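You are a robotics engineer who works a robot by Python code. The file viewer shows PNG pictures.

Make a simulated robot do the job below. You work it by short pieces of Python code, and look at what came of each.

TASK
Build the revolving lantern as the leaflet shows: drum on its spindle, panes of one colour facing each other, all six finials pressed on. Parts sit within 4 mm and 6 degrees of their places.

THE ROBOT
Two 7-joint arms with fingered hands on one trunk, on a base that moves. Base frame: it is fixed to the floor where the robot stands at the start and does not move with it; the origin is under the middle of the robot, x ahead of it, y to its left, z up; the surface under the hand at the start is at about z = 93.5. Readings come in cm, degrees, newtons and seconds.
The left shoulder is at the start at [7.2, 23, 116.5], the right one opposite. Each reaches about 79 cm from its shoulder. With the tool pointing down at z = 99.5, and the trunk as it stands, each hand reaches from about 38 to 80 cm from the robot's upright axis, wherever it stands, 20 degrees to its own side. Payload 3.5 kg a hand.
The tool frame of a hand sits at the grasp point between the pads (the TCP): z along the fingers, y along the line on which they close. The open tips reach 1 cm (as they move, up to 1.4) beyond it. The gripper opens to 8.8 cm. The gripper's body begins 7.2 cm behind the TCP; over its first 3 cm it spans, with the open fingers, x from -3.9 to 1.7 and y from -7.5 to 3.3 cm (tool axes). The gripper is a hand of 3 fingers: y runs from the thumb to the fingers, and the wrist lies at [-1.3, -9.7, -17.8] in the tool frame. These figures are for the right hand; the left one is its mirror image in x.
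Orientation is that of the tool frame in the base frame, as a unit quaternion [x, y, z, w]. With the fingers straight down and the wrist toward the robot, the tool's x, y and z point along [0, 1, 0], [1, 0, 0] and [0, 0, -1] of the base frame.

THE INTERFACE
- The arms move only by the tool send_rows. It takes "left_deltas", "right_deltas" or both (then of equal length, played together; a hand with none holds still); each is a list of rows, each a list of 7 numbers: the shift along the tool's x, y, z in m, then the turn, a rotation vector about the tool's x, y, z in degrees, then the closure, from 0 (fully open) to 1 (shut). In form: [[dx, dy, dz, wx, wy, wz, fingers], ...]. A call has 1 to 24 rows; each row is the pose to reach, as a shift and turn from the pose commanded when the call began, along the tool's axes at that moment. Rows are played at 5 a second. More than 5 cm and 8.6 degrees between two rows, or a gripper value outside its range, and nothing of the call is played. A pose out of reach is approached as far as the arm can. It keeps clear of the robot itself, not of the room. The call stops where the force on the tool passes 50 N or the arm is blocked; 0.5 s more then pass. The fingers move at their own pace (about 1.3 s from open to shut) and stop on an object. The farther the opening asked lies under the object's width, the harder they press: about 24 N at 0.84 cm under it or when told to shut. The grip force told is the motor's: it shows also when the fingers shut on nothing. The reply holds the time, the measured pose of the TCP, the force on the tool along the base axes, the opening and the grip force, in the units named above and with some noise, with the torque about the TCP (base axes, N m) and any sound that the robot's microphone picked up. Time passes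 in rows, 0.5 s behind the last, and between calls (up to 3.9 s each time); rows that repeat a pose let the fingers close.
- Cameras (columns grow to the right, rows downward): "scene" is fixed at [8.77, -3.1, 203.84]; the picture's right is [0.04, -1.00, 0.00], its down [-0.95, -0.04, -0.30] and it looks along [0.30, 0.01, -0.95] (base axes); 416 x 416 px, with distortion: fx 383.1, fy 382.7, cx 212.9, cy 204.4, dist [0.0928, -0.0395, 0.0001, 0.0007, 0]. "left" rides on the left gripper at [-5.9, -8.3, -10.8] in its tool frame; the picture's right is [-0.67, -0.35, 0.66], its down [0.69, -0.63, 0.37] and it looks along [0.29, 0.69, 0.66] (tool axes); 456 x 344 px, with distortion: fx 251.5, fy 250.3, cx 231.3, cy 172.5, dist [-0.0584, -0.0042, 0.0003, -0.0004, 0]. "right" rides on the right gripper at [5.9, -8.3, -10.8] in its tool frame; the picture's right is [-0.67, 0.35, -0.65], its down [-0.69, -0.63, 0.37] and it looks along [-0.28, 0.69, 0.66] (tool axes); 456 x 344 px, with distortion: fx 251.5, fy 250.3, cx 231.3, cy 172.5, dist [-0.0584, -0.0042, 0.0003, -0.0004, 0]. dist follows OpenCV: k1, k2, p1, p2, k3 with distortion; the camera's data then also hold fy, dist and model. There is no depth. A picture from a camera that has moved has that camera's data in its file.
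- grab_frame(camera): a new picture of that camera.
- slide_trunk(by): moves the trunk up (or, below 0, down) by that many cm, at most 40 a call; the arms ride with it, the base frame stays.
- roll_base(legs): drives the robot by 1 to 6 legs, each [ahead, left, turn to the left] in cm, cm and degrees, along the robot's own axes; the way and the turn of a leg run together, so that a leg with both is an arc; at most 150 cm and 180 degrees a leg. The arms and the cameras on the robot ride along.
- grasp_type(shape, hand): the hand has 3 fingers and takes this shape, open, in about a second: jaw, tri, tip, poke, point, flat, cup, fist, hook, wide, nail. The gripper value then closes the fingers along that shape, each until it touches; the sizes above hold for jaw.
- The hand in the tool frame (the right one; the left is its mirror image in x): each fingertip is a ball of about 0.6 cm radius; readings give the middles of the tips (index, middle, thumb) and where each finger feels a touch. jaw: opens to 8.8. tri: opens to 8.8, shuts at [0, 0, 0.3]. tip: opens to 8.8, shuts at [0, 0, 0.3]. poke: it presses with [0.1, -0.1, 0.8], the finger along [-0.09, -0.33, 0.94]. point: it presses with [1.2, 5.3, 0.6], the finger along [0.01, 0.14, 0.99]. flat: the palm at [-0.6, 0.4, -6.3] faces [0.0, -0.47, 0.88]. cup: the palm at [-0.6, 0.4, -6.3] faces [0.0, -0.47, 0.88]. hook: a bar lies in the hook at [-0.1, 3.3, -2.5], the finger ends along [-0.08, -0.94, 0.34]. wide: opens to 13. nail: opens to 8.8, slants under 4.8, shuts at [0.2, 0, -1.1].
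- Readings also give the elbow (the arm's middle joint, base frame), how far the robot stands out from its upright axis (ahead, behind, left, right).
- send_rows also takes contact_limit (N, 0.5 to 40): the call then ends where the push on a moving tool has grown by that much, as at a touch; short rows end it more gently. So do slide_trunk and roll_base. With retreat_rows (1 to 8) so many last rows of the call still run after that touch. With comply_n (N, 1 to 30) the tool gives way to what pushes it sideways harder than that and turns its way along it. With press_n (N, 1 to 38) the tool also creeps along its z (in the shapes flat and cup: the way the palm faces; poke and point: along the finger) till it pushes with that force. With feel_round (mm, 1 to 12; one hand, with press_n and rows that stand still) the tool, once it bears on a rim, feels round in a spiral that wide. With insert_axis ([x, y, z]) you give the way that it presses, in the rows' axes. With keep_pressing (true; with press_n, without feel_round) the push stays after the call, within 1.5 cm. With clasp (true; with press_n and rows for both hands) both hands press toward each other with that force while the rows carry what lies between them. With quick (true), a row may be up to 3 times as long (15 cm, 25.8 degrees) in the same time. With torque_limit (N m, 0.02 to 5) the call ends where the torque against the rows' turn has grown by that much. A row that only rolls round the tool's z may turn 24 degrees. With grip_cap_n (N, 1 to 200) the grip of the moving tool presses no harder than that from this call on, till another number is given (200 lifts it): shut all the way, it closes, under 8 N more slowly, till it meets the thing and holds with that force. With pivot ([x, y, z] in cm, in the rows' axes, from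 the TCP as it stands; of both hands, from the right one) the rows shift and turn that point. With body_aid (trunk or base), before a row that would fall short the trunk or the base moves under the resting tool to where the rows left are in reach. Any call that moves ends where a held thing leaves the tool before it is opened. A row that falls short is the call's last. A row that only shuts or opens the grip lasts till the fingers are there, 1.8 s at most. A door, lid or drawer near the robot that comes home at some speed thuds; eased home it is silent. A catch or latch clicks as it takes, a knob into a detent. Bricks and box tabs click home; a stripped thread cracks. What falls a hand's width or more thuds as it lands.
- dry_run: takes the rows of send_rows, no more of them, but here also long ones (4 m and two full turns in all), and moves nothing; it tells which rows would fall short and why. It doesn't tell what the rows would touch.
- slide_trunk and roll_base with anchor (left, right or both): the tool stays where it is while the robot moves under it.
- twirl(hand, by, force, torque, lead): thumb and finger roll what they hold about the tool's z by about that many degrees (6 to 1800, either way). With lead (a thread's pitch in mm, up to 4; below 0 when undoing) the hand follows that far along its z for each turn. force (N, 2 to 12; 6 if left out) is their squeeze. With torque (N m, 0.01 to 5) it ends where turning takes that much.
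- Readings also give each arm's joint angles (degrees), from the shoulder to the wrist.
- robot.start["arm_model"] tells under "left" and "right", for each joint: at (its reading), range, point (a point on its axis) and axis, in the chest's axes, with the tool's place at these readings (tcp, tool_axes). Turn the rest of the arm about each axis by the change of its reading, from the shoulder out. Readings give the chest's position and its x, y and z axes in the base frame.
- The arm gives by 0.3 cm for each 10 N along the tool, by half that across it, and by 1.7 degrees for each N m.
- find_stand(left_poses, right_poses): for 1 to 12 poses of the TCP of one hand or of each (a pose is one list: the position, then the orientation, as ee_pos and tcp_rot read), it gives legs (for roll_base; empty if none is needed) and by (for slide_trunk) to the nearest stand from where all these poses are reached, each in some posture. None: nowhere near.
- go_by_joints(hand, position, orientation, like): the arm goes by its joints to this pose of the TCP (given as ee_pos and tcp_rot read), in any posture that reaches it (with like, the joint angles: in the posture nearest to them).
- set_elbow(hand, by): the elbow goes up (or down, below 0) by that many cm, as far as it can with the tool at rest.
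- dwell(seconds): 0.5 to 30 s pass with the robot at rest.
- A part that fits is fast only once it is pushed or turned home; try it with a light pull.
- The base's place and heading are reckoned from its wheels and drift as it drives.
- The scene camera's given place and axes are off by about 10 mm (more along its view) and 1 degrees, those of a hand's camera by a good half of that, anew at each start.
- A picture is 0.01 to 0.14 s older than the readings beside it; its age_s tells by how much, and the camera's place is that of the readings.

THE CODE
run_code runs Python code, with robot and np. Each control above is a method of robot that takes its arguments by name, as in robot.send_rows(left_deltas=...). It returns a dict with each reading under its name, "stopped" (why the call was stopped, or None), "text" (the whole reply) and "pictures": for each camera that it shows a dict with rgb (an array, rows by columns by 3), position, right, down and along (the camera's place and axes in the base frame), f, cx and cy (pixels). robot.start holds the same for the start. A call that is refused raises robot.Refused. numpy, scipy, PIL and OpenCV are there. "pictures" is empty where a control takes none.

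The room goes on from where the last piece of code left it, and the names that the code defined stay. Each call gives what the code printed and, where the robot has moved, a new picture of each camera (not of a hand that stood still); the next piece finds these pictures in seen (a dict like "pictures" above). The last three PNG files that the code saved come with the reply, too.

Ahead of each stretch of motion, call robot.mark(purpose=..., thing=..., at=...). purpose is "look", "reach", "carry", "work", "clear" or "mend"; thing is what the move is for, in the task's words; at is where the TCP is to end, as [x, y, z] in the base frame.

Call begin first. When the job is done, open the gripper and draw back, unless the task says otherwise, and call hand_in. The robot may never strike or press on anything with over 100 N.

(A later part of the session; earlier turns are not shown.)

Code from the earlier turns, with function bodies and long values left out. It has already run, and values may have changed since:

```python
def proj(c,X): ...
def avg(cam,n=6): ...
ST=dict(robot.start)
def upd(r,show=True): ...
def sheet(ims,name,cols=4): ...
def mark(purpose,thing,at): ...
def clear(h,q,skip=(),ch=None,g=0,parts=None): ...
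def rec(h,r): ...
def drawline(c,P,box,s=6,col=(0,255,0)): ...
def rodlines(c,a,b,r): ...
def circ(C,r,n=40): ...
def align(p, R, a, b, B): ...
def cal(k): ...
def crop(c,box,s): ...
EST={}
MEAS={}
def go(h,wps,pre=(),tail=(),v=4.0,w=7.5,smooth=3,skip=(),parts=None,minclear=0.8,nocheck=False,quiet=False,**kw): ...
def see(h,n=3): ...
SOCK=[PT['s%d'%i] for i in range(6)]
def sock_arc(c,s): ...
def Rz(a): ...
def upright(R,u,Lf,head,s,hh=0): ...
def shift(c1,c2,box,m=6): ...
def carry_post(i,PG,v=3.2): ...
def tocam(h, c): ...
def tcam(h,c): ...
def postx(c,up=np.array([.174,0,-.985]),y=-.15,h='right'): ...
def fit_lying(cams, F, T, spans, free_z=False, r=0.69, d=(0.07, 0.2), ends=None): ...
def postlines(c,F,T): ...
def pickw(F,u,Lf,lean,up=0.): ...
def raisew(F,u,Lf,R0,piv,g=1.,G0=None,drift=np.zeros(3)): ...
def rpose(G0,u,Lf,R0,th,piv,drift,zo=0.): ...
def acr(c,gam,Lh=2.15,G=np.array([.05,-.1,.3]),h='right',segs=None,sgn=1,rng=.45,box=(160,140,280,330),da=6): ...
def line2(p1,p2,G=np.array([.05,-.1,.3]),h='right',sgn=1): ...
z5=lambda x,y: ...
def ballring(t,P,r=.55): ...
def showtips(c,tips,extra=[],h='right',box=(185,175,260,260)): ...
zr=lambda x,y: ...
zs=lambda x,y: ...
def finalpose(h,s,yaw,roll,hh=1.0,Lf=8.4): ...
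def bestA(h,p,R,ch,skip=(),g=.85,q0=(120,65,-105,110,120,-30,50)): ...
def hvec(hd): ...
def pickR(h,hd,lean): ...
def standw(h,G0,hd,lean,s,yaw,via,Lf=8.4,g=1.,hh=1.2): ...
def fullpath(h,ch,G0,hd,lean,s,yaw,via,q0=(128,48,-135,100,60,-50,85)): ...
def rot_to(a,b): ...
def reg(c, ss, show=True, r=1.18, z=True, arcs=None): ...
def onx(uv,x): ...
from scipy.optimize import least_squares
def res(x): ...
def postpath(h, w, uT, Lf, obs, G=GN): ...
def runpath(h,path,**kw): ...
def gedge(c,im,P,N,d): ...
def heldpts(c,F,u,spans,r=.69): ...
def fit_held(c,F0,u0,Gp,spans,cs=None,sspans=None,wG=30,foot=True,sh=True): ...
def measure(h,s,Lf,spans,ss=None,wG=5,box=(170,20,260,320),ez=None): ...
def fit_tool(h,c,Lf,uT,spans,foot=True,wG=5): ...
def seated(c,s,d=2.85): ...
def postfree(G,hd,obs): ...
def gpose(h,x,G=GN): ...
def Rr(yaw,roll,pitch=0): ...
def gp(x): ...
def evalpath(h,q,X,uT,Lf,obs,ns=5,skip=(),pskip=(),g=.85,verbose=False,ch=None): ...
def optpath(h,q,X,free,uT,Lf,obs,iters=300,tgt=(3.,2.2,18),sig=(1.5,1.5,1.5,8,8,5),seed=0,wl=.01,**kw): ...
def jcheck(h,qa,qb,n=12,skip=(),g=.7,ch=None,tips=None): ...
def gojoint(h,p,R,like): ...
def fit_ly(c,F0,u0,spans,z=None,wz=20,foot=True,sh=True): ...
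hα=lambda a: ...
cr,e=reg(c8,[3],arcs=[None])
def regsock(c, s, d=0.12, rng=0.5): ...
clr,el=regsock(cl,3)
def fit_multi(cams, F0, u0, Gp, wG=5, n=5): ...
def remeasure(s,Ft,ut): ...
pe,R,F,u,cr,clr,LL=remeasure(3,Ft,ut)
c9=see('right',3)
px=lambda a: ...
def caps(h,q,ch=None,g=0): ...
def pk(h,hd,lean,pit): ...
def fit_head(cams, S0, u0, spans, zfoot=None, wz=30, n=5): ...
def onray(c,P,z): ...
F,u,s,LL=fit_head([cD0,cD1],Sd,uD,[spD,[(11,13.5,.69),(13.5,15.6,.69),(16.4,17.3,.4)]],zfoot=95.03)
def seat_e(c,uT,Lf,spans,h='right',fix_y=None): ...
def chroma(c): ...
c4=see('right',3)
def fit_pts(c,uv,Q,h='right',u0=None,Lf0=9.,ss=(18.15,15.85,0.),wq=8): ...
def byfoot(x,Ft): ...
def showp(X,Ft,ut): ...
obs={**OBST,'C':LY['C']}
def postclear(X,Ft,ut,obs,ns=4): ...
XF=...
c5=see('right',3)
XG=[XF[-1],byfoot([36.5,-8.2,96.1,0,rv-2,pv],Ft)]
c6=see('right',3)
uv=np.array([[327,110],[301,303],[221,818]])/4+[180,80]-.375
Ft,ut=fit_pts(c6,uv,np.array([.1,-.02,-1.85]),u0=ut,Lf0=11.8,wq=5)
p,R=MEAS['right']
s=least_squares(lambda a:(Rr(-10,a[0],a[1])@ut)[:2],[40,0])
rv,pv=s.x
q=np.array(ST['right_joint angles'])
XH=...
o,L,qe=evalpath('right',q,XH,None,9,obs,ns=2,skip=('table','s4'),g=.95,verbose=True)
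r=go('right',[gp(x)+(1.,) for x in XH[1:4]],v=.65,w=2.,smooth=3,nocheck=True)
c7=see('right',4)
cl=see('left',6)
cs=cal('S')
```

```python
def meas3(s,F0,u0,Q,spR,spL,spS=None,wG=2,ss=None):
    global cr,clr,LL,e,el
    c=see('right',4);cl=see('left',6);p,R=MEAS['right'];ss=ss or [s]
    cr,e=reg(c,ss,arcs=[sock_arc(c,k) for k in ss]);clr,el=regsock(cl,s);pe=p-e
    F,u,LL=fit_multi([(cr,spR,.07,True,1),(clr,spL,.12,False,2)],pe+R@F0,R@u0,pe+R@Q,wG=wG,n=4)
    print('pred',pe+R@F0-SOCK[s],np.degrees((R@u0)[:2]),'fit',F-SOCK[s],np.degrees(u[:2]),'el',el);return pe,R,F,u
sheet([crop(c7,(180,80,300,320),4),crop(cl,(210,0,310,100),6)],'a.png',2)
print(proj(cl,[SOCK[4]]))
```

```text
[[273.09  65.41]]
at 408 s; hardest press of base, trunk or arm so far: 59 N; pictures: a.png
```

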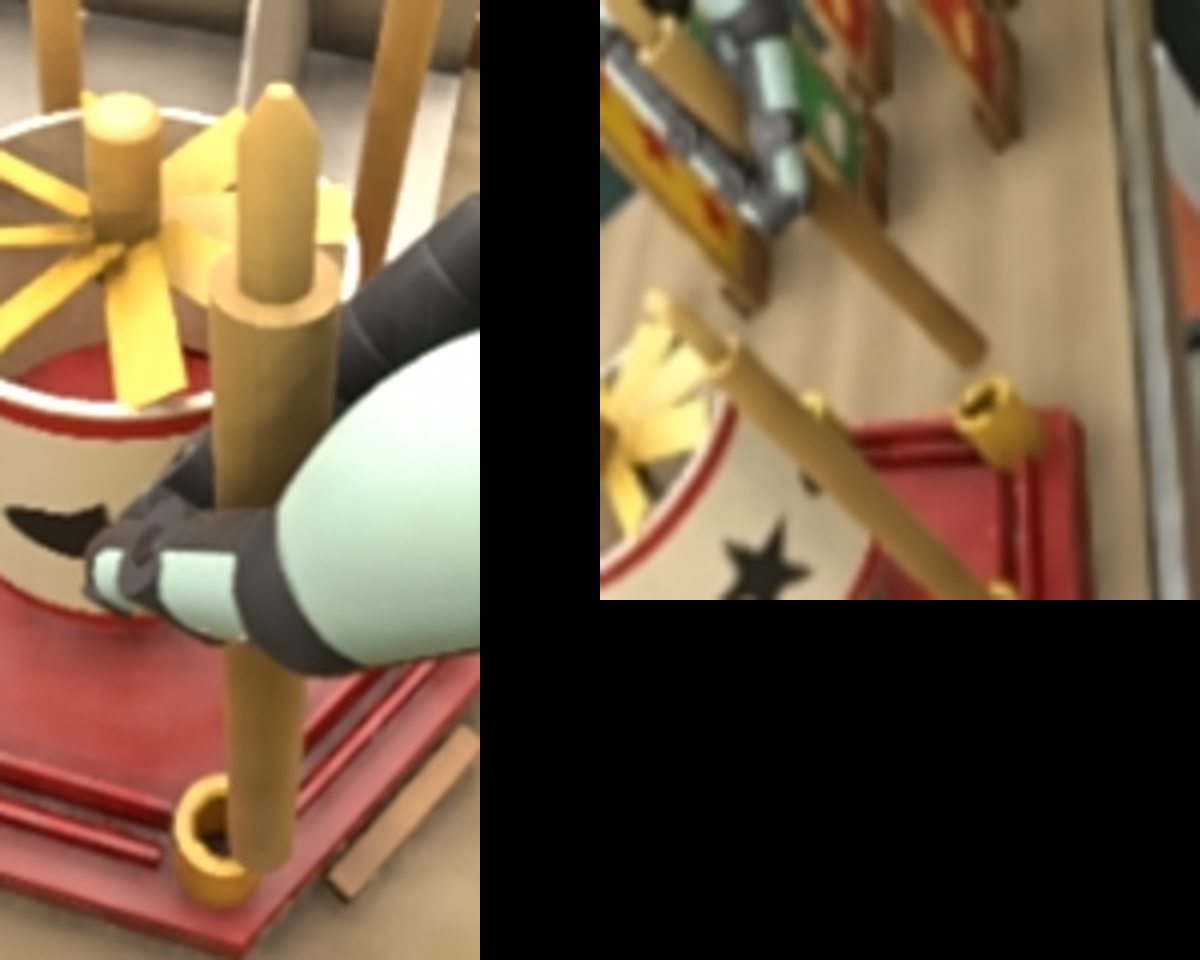

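```python
uv=np.array([[279,92],[274,287],[261,850]])/4+[180,80]-.375
Q=np.array([.05,.02,-1.87]);Ft,ut=fit_pts(c7,uv,Q,u0=ut,Lf0=11.8,wq=5)
spR4=[(.3,4.5,.69),(13.3,15.5,.69),(16.3,17.2,.4)];spL4=[(.3,4,.69),(4,8,.69),(13,15.5,.69)]
pe,R,F,u=meas3(4,Ft,ut,Q,spR4,spL4,ss=[3,4])
def skl(c,s): return [circ(SOCK[s],1.18),circ(SOCK[s],.78)]+rodlines(c,SOCK[s],SOCK[s]-[0,0,2.6],1.18)
sheet([drawline(cr,LL[0]+skl(cr,4)+[circ(F+u*15.85,.69)],(200,90,290,315),5),drawline(clr,LL[1]+skl(clr,4)+[circ(F,.69)],(210,0,300,90),11)],'a.png',2)
```

```text
F [-8.6   0.63  6.34] u [ 0.71 -0.04 -0.7 ] Lf 11.94 res [-0.2 -0.1  0.   0.1 -0.2 -0.   0.9 -0.5  0.9  0. ]
  reg [-0.17  0.12  0.28] 27.0
pred [-0.61 -0.78  0.82] [2.94 4.29] fit [-0.72 -0.79  0.85] [2.24 4.17] el [ 0.14  0.15 -0.14]
at 408 s; hardest press of base, trunk or arm so far: 59 N; pictures: a.png
```

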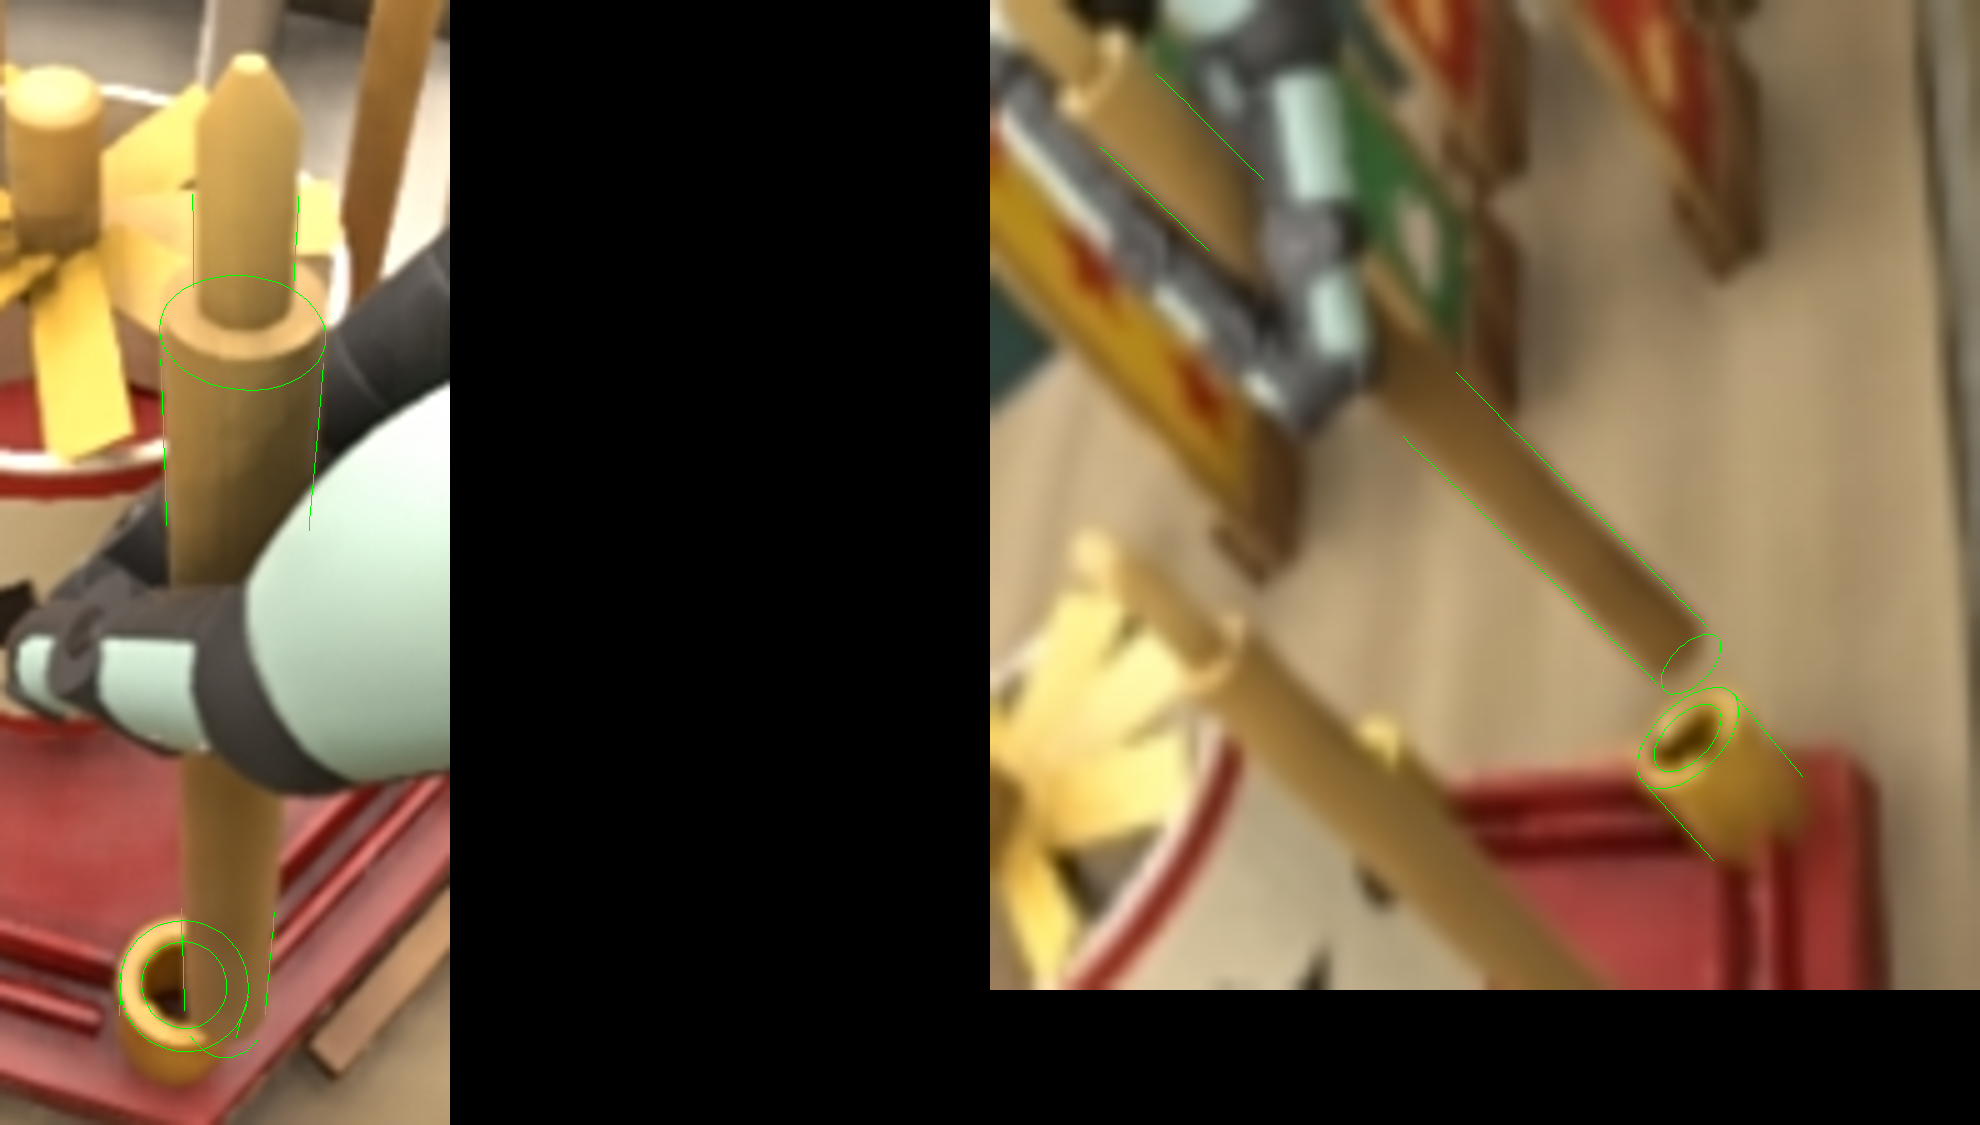

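```python
Ft=R.T@(F+u*.3-pe);ut=R.T@u
EST['right']=(pe,R);pn,Rn=align(pe,R,F+u*8,F,SOCK[4]+[0,0,.5])
r=go('right',[(pn,Rn,1.)],v=.35,w=1.2,smooth=2,nocheck=True)
c8=see('right',4);cl=see('left',6)
sheet([crop(c8,(200,90,290,315),5),crop(cl,(210,0,300,90),11)],'a.png',2)
```

```text
t 408.8 stop: - | at [ 36.12   0.55 110.17] err [-0.16  0.17  0.3 ] F [0.7, -0.4, 0.0] open 0.0 gf 7.1 touch [[0.08, 0.61, -1.9], [-0.38, 0.24, -2.8], [0.0, -0.62, -1.76]]
at 409 s; hardest press of base, trunk or arm so far: 59 N; pictures: scene, right, a.png
```

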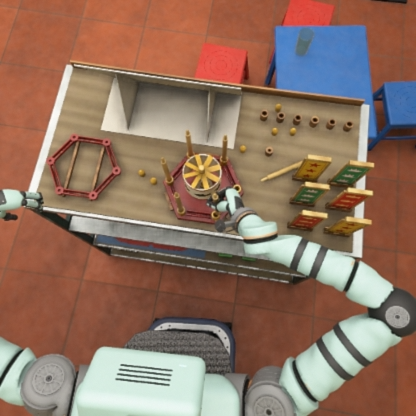

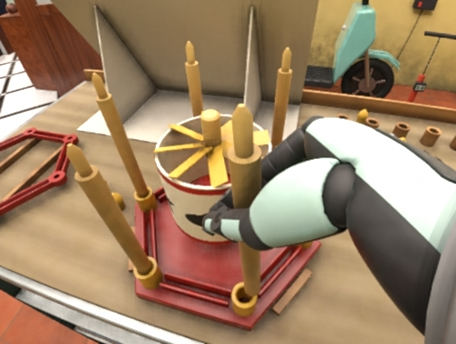

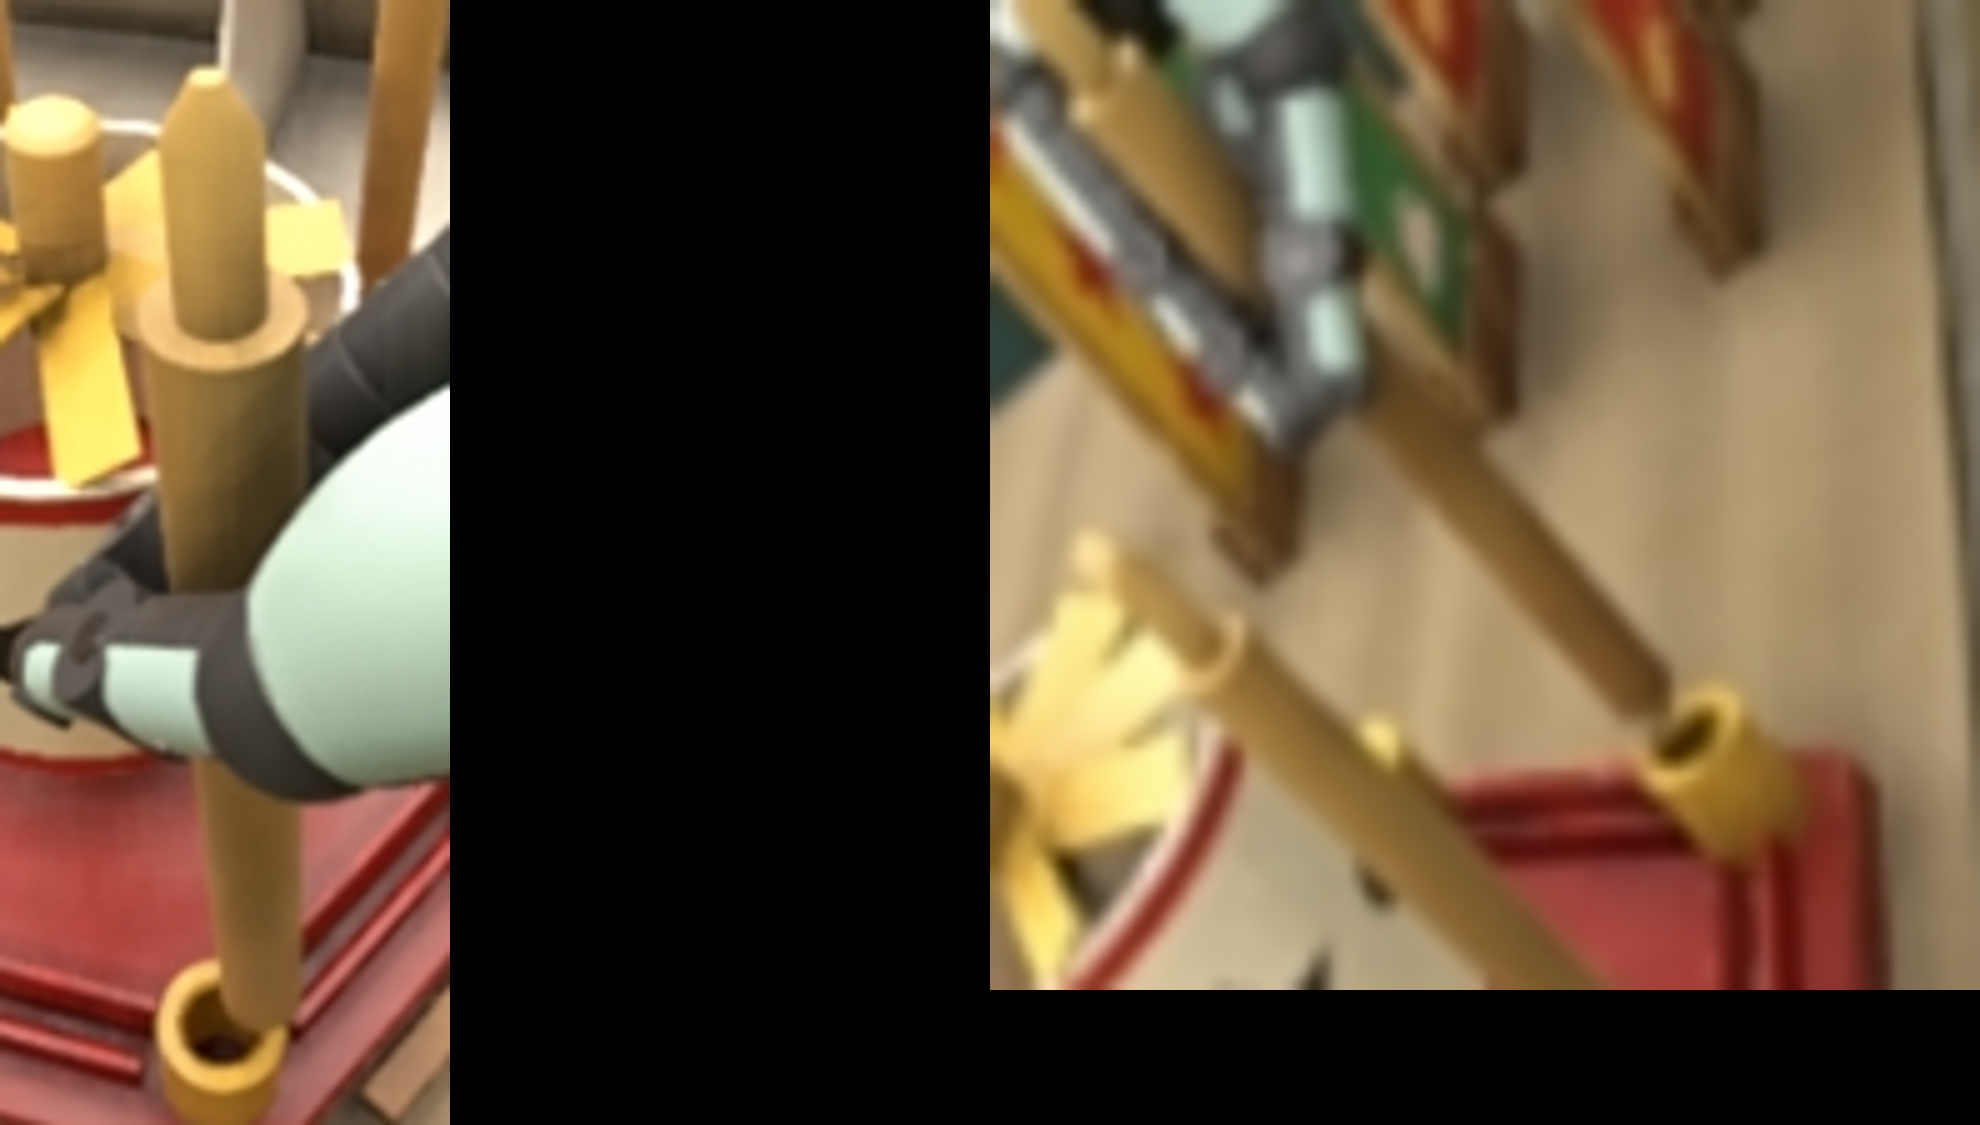

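```python
def regxy(c,s,ez=-.1):
    c=dict(c);c['position']=c['position']-[0,0,ez];cr,e=reg(c,[s],z=False,arcs=[sock_arc(c,s)]);return cr,e+[0,0,ez]
def meas4(s,uv,Q,ut,spR,spL,c=None,cl=None):
    global cr,clr,LL,e,el
    c=c or see('right',4);cl=cl or see('left',6);p,R=MEAS['right']
    F0,u0=fit_pts(c,uv,Q,u0=ut,Lf0=11.8,wq=5)
    cr,e=regxy(c,s);clr=dict(cl);clr['position']=cl['position']-EL4;pe=p-e
    F,u,LL=fit_multi([(cr,spR,.07,True,1),(clr,spL,.12,True,1.5)],pe+R@F0,R@u0,pe+R@Q,wG=2,n=4)
    print('pred',pe+R@F0-SOCK[s],np.degrees((R@u0)[:2]),'fit',F-SOCK[s],np.degrees(u[:2]));return pe,R,F,u
EL4=el.copy()
uv=np.array([[207,76],[222,318],[261,1008]])/5+[200,90]-.4
pe,R,F,u=meas4(4,uv,Q,ut,spR4,spL4,c8,cl)
sheet([drawline(cr,LL[0]+skl(cr,4)+[circ(F+u*15.85,.69)],(200,90,290,320),5),drawline(clr,LL[1]+skl(clr,4),(210,0,300,90),10)],'a.png',2)
```

```text
F [-8.99  0.91  5.96] u [ 0.74 -0.07 -0.67] Lf 11.99 res [-0.   0.  -0.2 -0.  -0.2  0.   0.9 -0.4  1.   0. ]
  reg [ 0.03  0.19 -0.  ] 16.6
pred [ 0.08 -0.66  0.85] [-0.14  3.17] fit [ 0.3  -0.65  0.93] [-1.38  3.08]
at 409 s; hardest press of base, trunk or arm so far: 59 N; pictures: a.png
```

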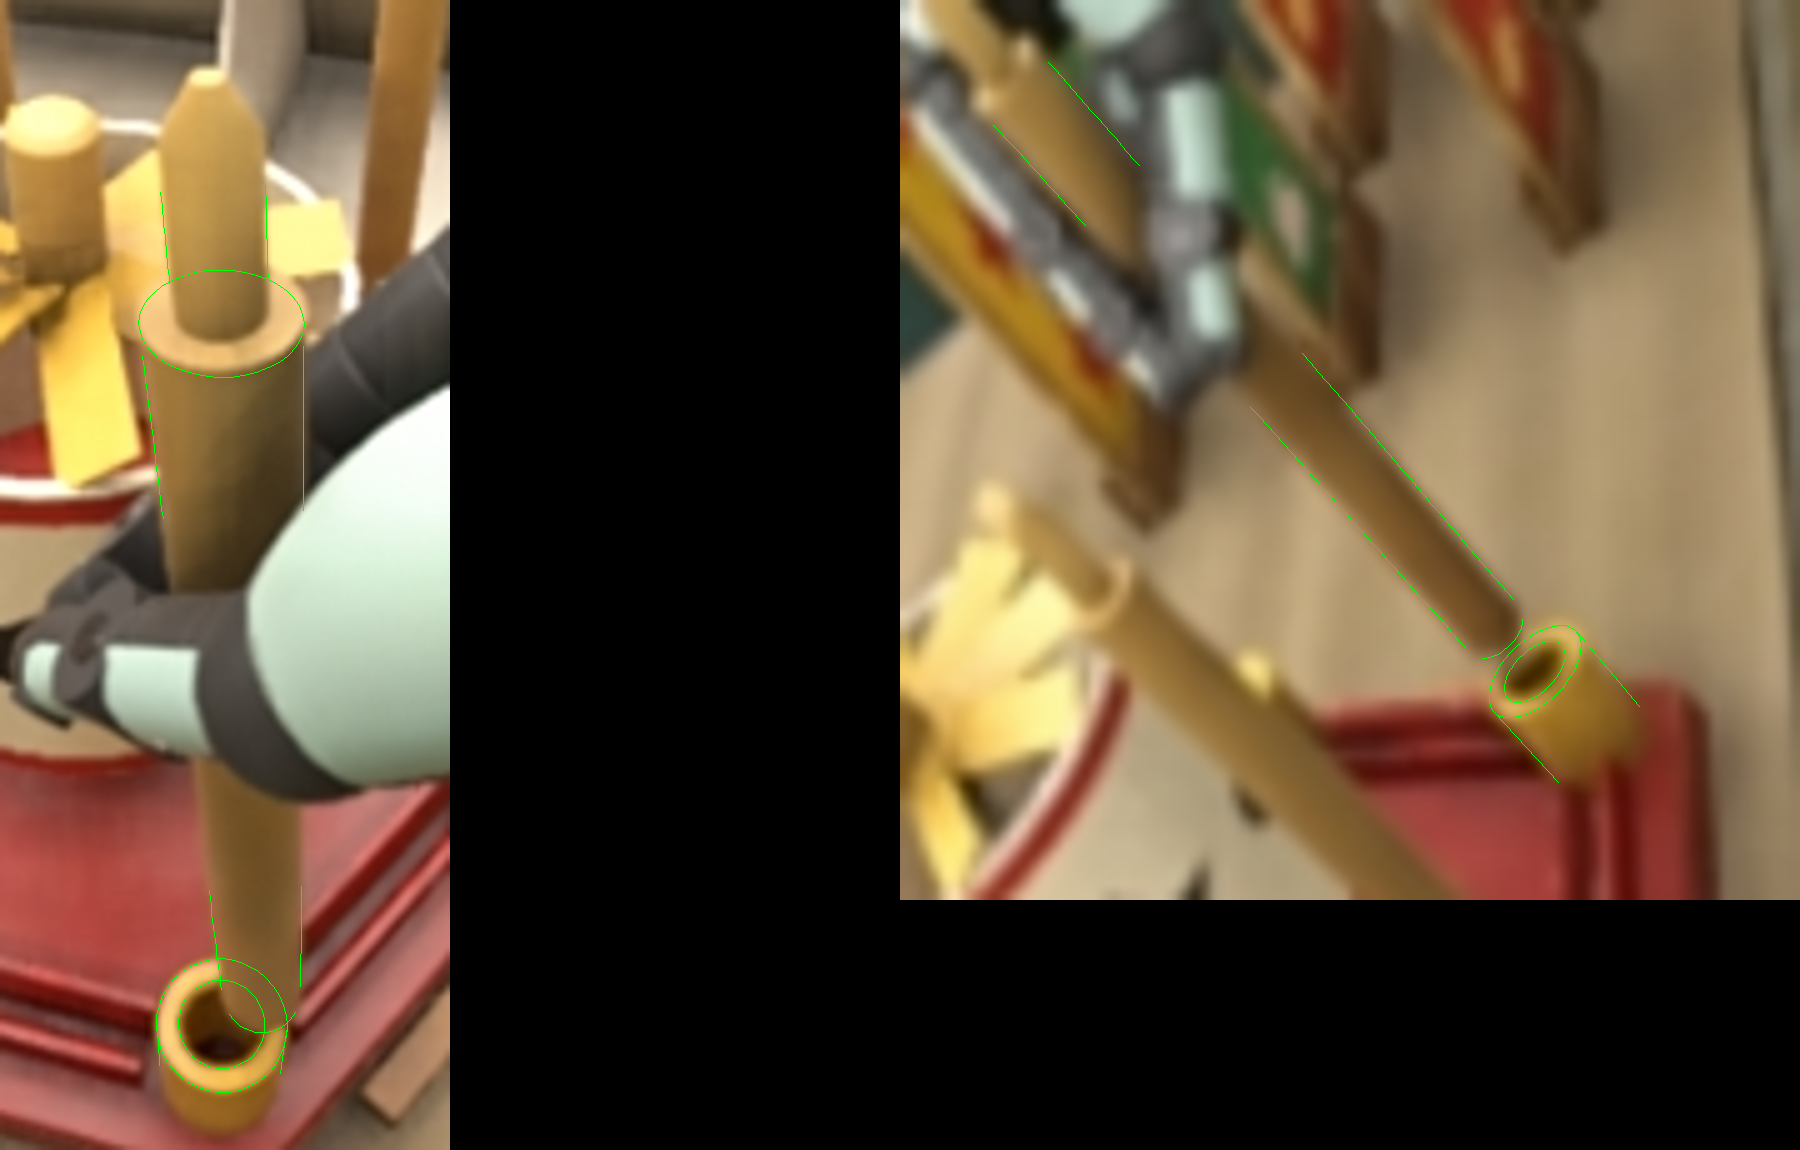

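```python
Ft=R.T@(F-pe);ut=R.T@u
EST['right']=(pe,R);pn,Rn=align(pe,R,F+u*8,F,SOCK[4]+[0,0,.35])
r=go('right',[(pn,Rn,1.)],v=.25,w=.8,smooth=2,nocheck=True)
def meas5(s,Ft,ut,Q):
    global cr,clr,LL,e
    c=see('right',4);cl=see('left',6);p,R=MEAS['right'];cr,e=regxy(c,s);clr=dict(cl);clr['position']=cl['position']-EL4;pe=p-e
    F,u,LL=fit_multi([(cr,spR4,.07,True,1),(clr,spL4,.12,False,1.5)],pe+R@Ft,R@ut,pe+R@Q,wG=2,n=4)
    print('pred',pe+R@Ft-SOCK[s],np.degrees((R@ut)[:2]),'fit',F-SOCK[s],np.degrees(u[:2]));return pe,R,F,u
pe,R,F,u=meas5(4,Ft,ut,Q)
sheet([drawline(cr,LL[0]+skl(cr,4)+[circ(F+u*15.85,.69)],(200,90,290,320),5),drawline(clr,LL[1]+skl(clr,4),(210,0,300,90),10)],'a.png',2)
```

```text
t 410.5 stop: - | at [ 36.03   0.58 109.48] err [-0.02  0.14 -0.31] F [0.5, 0.0, -0.7] open 0.0 gf 7.4 touch [[0.12, 0.67, -1.98], [-0.41, 0.22, -2.76], [0.04, -0.56, -1.78]]
  reg [-0.14  0.08  0.01] 16.4
pred [0.09 0.07 0.13] [ 0.17 -0.04] fit [-0.01 -0.   -0.26] [0.51 0.34]
at 410 s; hardest press of base, trunk or arm so far: 59 N; pictures: scene, right, a.png
```

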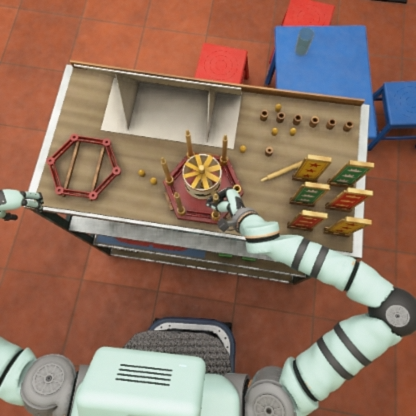

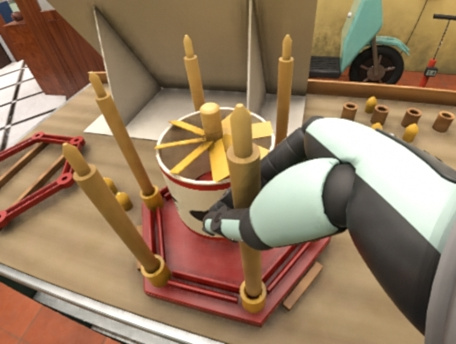

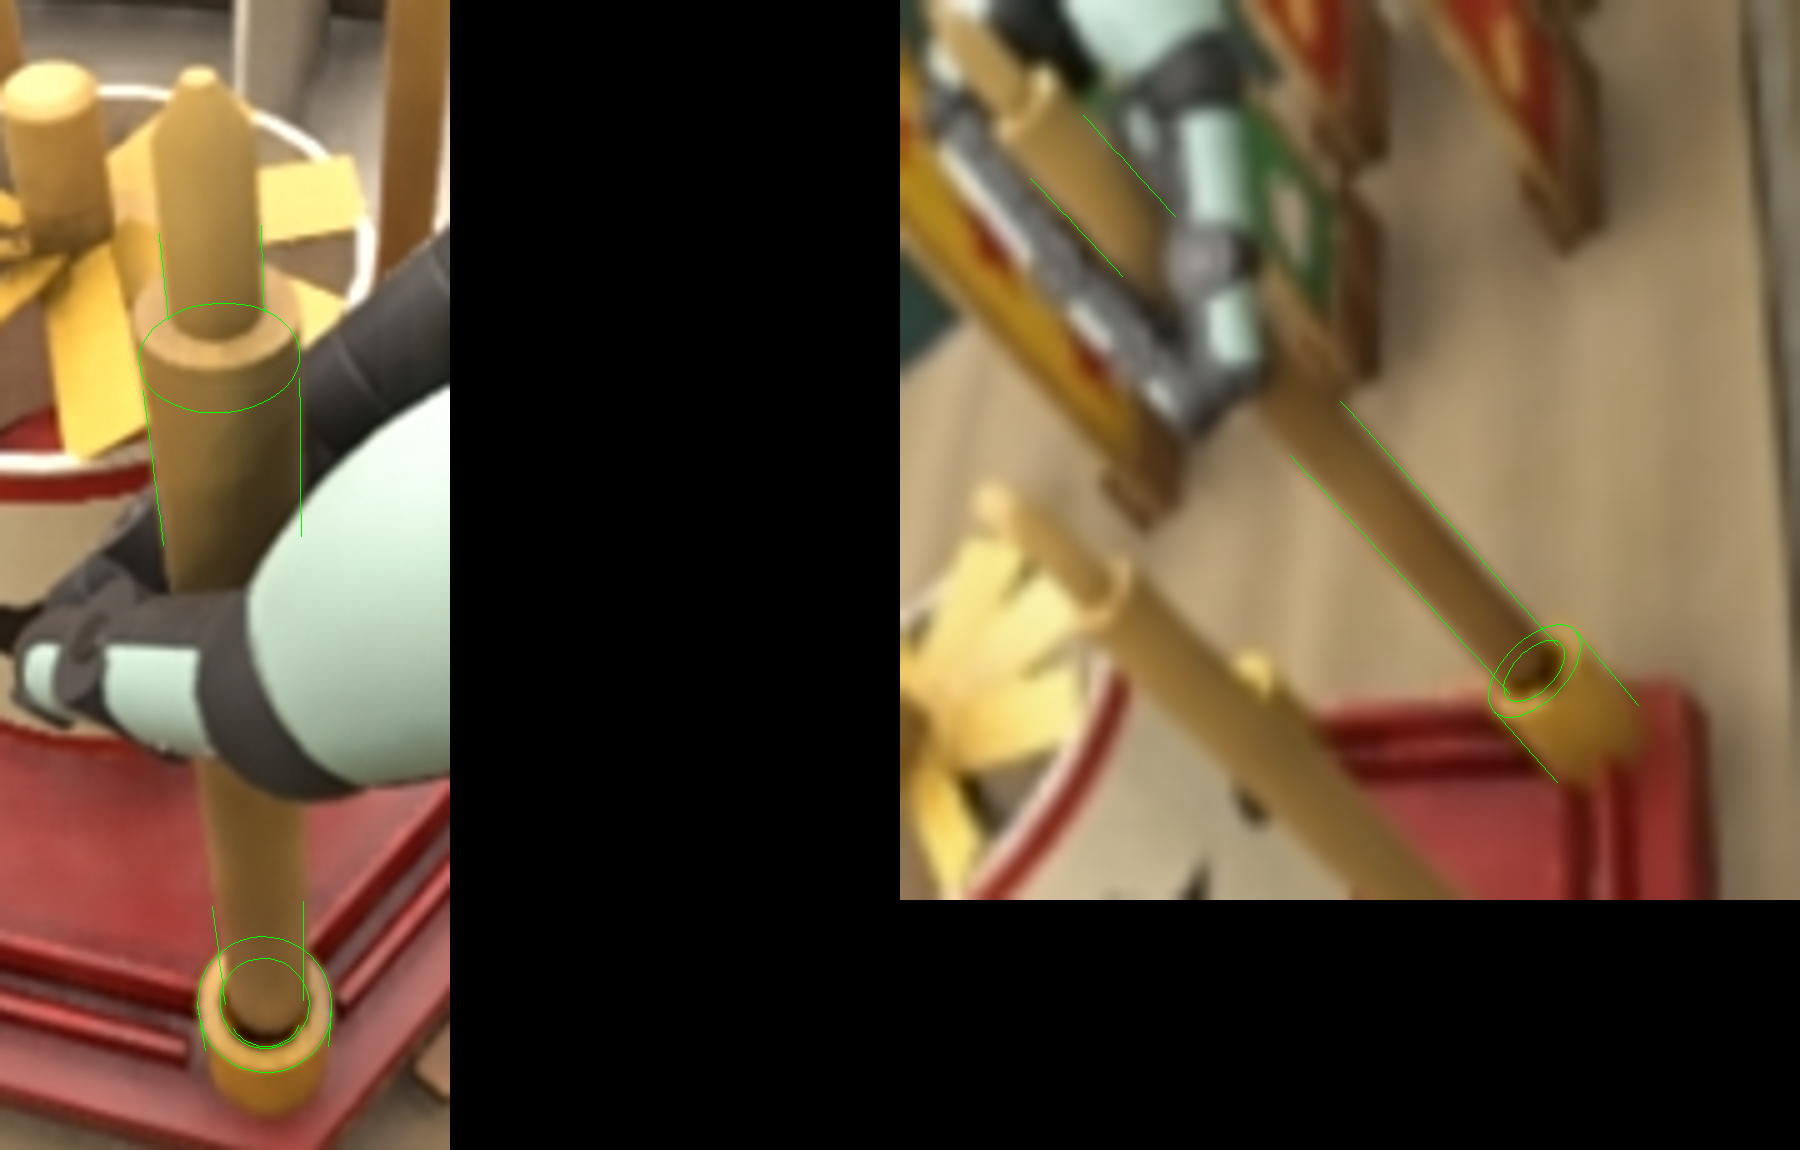

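```python
EST['right']=(pe,R);z0=MEAS['right'][0][2]
mark('work','post',pe-[0,0,2.4])
r=go('right',[(pe-[0,0,.8],R,1.,.2),(pe-[0,0,2.4],R,1.,.3)],smooth=1,skip=('table','s4'),minclear=.8,contact_limit=2.5)
c9=see('right',3);cl=see('left',4);print('went',z0-MEAS['right'][0][2]);cs=cal('S');cs['rgb']=avg('scene',4)['rgb']
sheet([crop(c9,(160,90,290,320),4),crop(cl,(200,0,300,90),7)],'a.png',2)
q=np.array(r['right_joint angles']);print([clear('right',q,('table','s4'),g=g) for g in(1,.75,.66)])
```

```text
plan 10 rows, clear (np.float64(0.7), 'fing', 'drum') margin 21 dq 1
Traceback (most recent call last):
  File "code264", line 3, in <module>
    r=go('right',[(pe-[0,0,.8],R,1.,.2),(pe-[0,0,2.4],R,1.,.3)],smooth=1,skip=('table','s4'),minclear=.8,contact_limit=2.5)
  File "code71", line 13, in go
    assert cl[0]>=minclear and er<.15 and dq<20 and mg>3,(cl,er,dq,mg)
           ^^^^^^^^^^^^^^^^^^^^^^^^^^^^^^^^^^^^^^^^^^^^^
AssertionError: ((np.float64(0.7), 'fing', 'drum'), np.float64(0.00855853129909953), np.float64(0.901026007295755), np.float64(20.729442979241654))
at 410 s; hardest press of base, trunk or arm so far: 59 N; pictures: none, as the robot has not moved
```

```python
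mark('work','post',pe-[0,0,1.9])
r=go('right',[(pe-[0,0,.8],R,1.,.2),(pe-[0,0,1.9],R,1.,.3)],smooth=1,skip=('table','s4'),minclear=.75,contact_limit=2.5)
c9=see('right',3);cl=see('left',4);print('went',z0-MEAS['right'][0][2]);cs=cal('S');cs['rgb']=avg('scene',4)['rgb']
sheet([crop(c9,(160,90,290,320),4),crop(cl,(200,0,300,90),7)],'a.png',2)
q=np.array(r['right_joint angles']);print([clear('right',q,('table','s4'),g=g) for g in(1,.75,.66)])
```

```text
plan 8 rows, clear (np.float64(0.8), 'fing', 'drum') margin 21 dq 1
 t 411.8 stop: stopped in row 4 (right hand): the force on the tool changed by as much as  | at [ 36.12   0.67 109.31] err [-0.05  0.17  1.63] F [0.3, 0.3, -1.2] open 0.0 gf 10.2 touch [[0.25, 0.55, -2.0], [-0.5, 0.17, -2.79], [0.11, -0.66, -2.1]]
went 0.17219116236231002
[(np.float64(2.4), 'fing', 'drum'), (np.float64(2.1), 'fing2', 'drum'), (np.float64(1.8), 'fing2', 'drum')]
at 412 s; hardest press of base, trunk or arm so far: 59 N; pictures: scene, a.png
```

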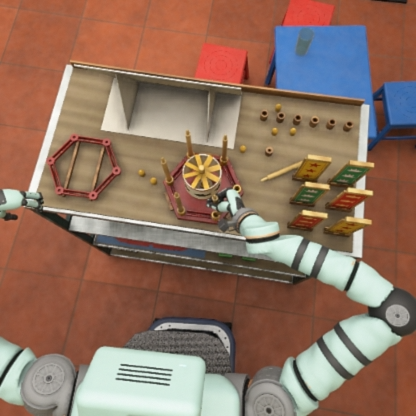

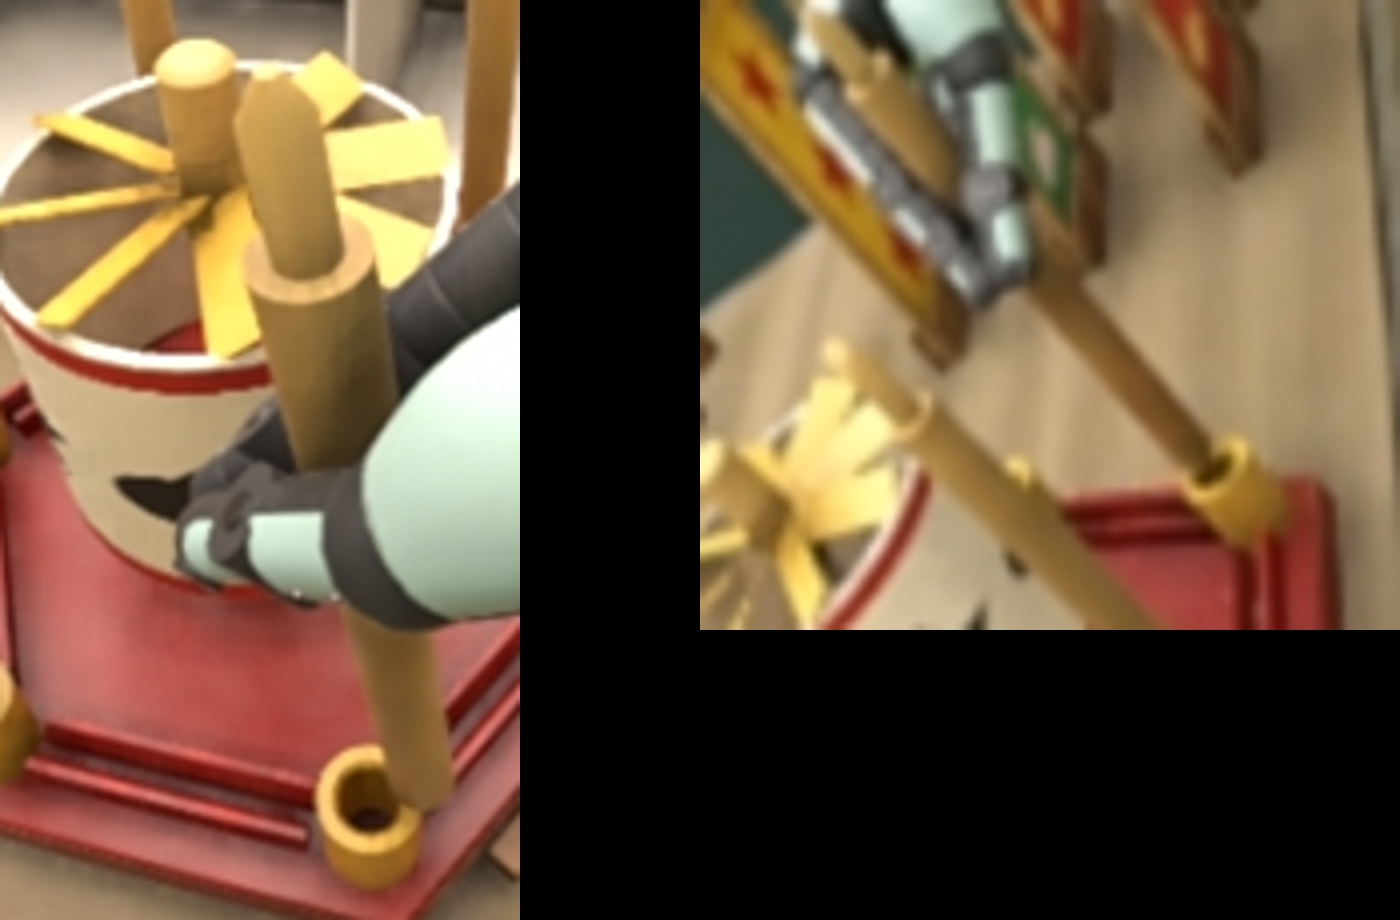

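```python
Q=np.array([.17,-.05,-2.07])
uv=np.array([[268,76],[310,257],[424,790]])/4+[160,90]-.375
pe,R,F,u=meas4(4,uv,Q,ut,spR4,spL4,c9,cl)
sheet([drawline(cr,LL[0]+skl(cr,4)+[circ(F+u*15.85,.69)],(200,90,290,320),5),drawline(clr,LL[1]+skl(clr,4),(210,0,300,90),10)],'a.png',2)
```

```text
F [-9.67  1.62  5.13] u [ 0.79 -0.12 -0.6 ] Lf 12.3 res [ 0.  -0.5 -0.3  0.7 -0.1 -0.   0.5 -1.2  0.9  0. ]
  reg [-0.02  0.26 -0.  ] 15.7
pred [ 0.37 -1.18 -0.11] [-0.72  5.28] fit [ 0.58 -1.2  -0.77] [-2.43  4.87]
at 412 s; hardest press of base, trunk or arm so far: 59 N; pictures: a.png
```

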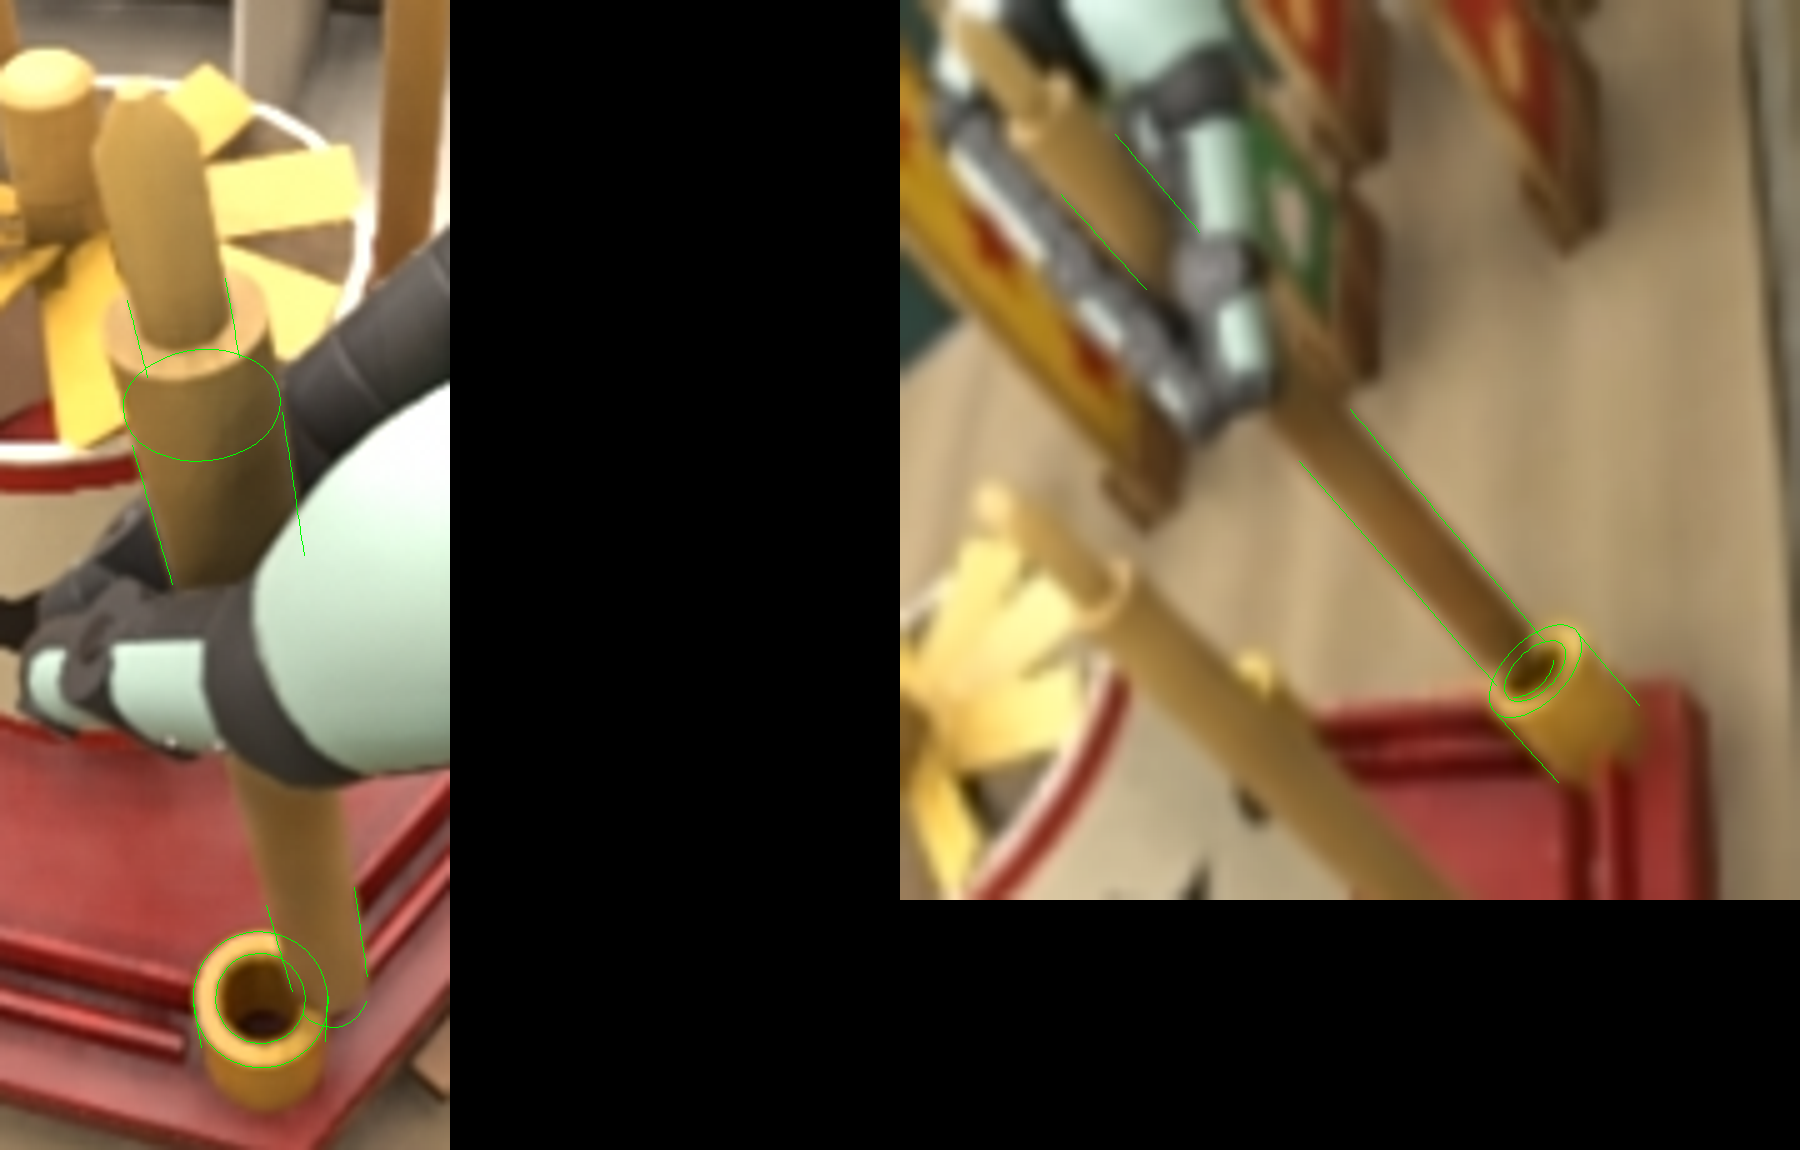

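```python
F=F+u*(SOCK[4][2]+.05-F[2])/u[2];Ft=R.T@(F-pe);ut=R.T@u
EST['right']=(pe,R);pn,Rn=align(pe,R,F+u*8,F,SOCK[4]+[0,0,.45]);Z=Rz(-5);pn=SOCK[4]+Z@(pn-SOCK[4]);Rn=Z@Rn
mark('mend','post',pn)
r=go('right',[(pe+[0,0,.45],R,1.),(pn,Rn,1.)],v=.25,w=1.,smooth=2,skip=('table','s4'))
pe,R,F,u=meas5(4,Ft,ut,Q)
sheet([drawline(cr,LL[0]+skl(cr,4)+[circ(F+u*15.85,.69)],(210,90,300,320),5),drawline(clr,LL[1]+skl(clr,4),(210,0,300,90),10)],'a.png',2)
```

```text
plan 11 rows, clear (np.float64(2.0), 'fing', 'drum') margin 20 dq 1
 t 414.3 stop: - | at [ 36.26   0.78 109.85] err [ 0.06  0.16 -0.16] F [-0.5, -1.3, -1.0] open 0.0 gf 10.6 touch [[0.18, 0.55, -2.08], [-0.41, 0.14, -2.78], [0.12, -0.73, -1.98]]
  reg [0.  0.1 0. ] 14.2
pred [0.11 0.04 0.39] [-0.26  0.13] fit [-0.23  0.36  0.4 ] [ 1.15 -1.37]
at 414 s; hardest press of base, trunk or arm so far: 59 N; pictures: scene, right, a.png
```

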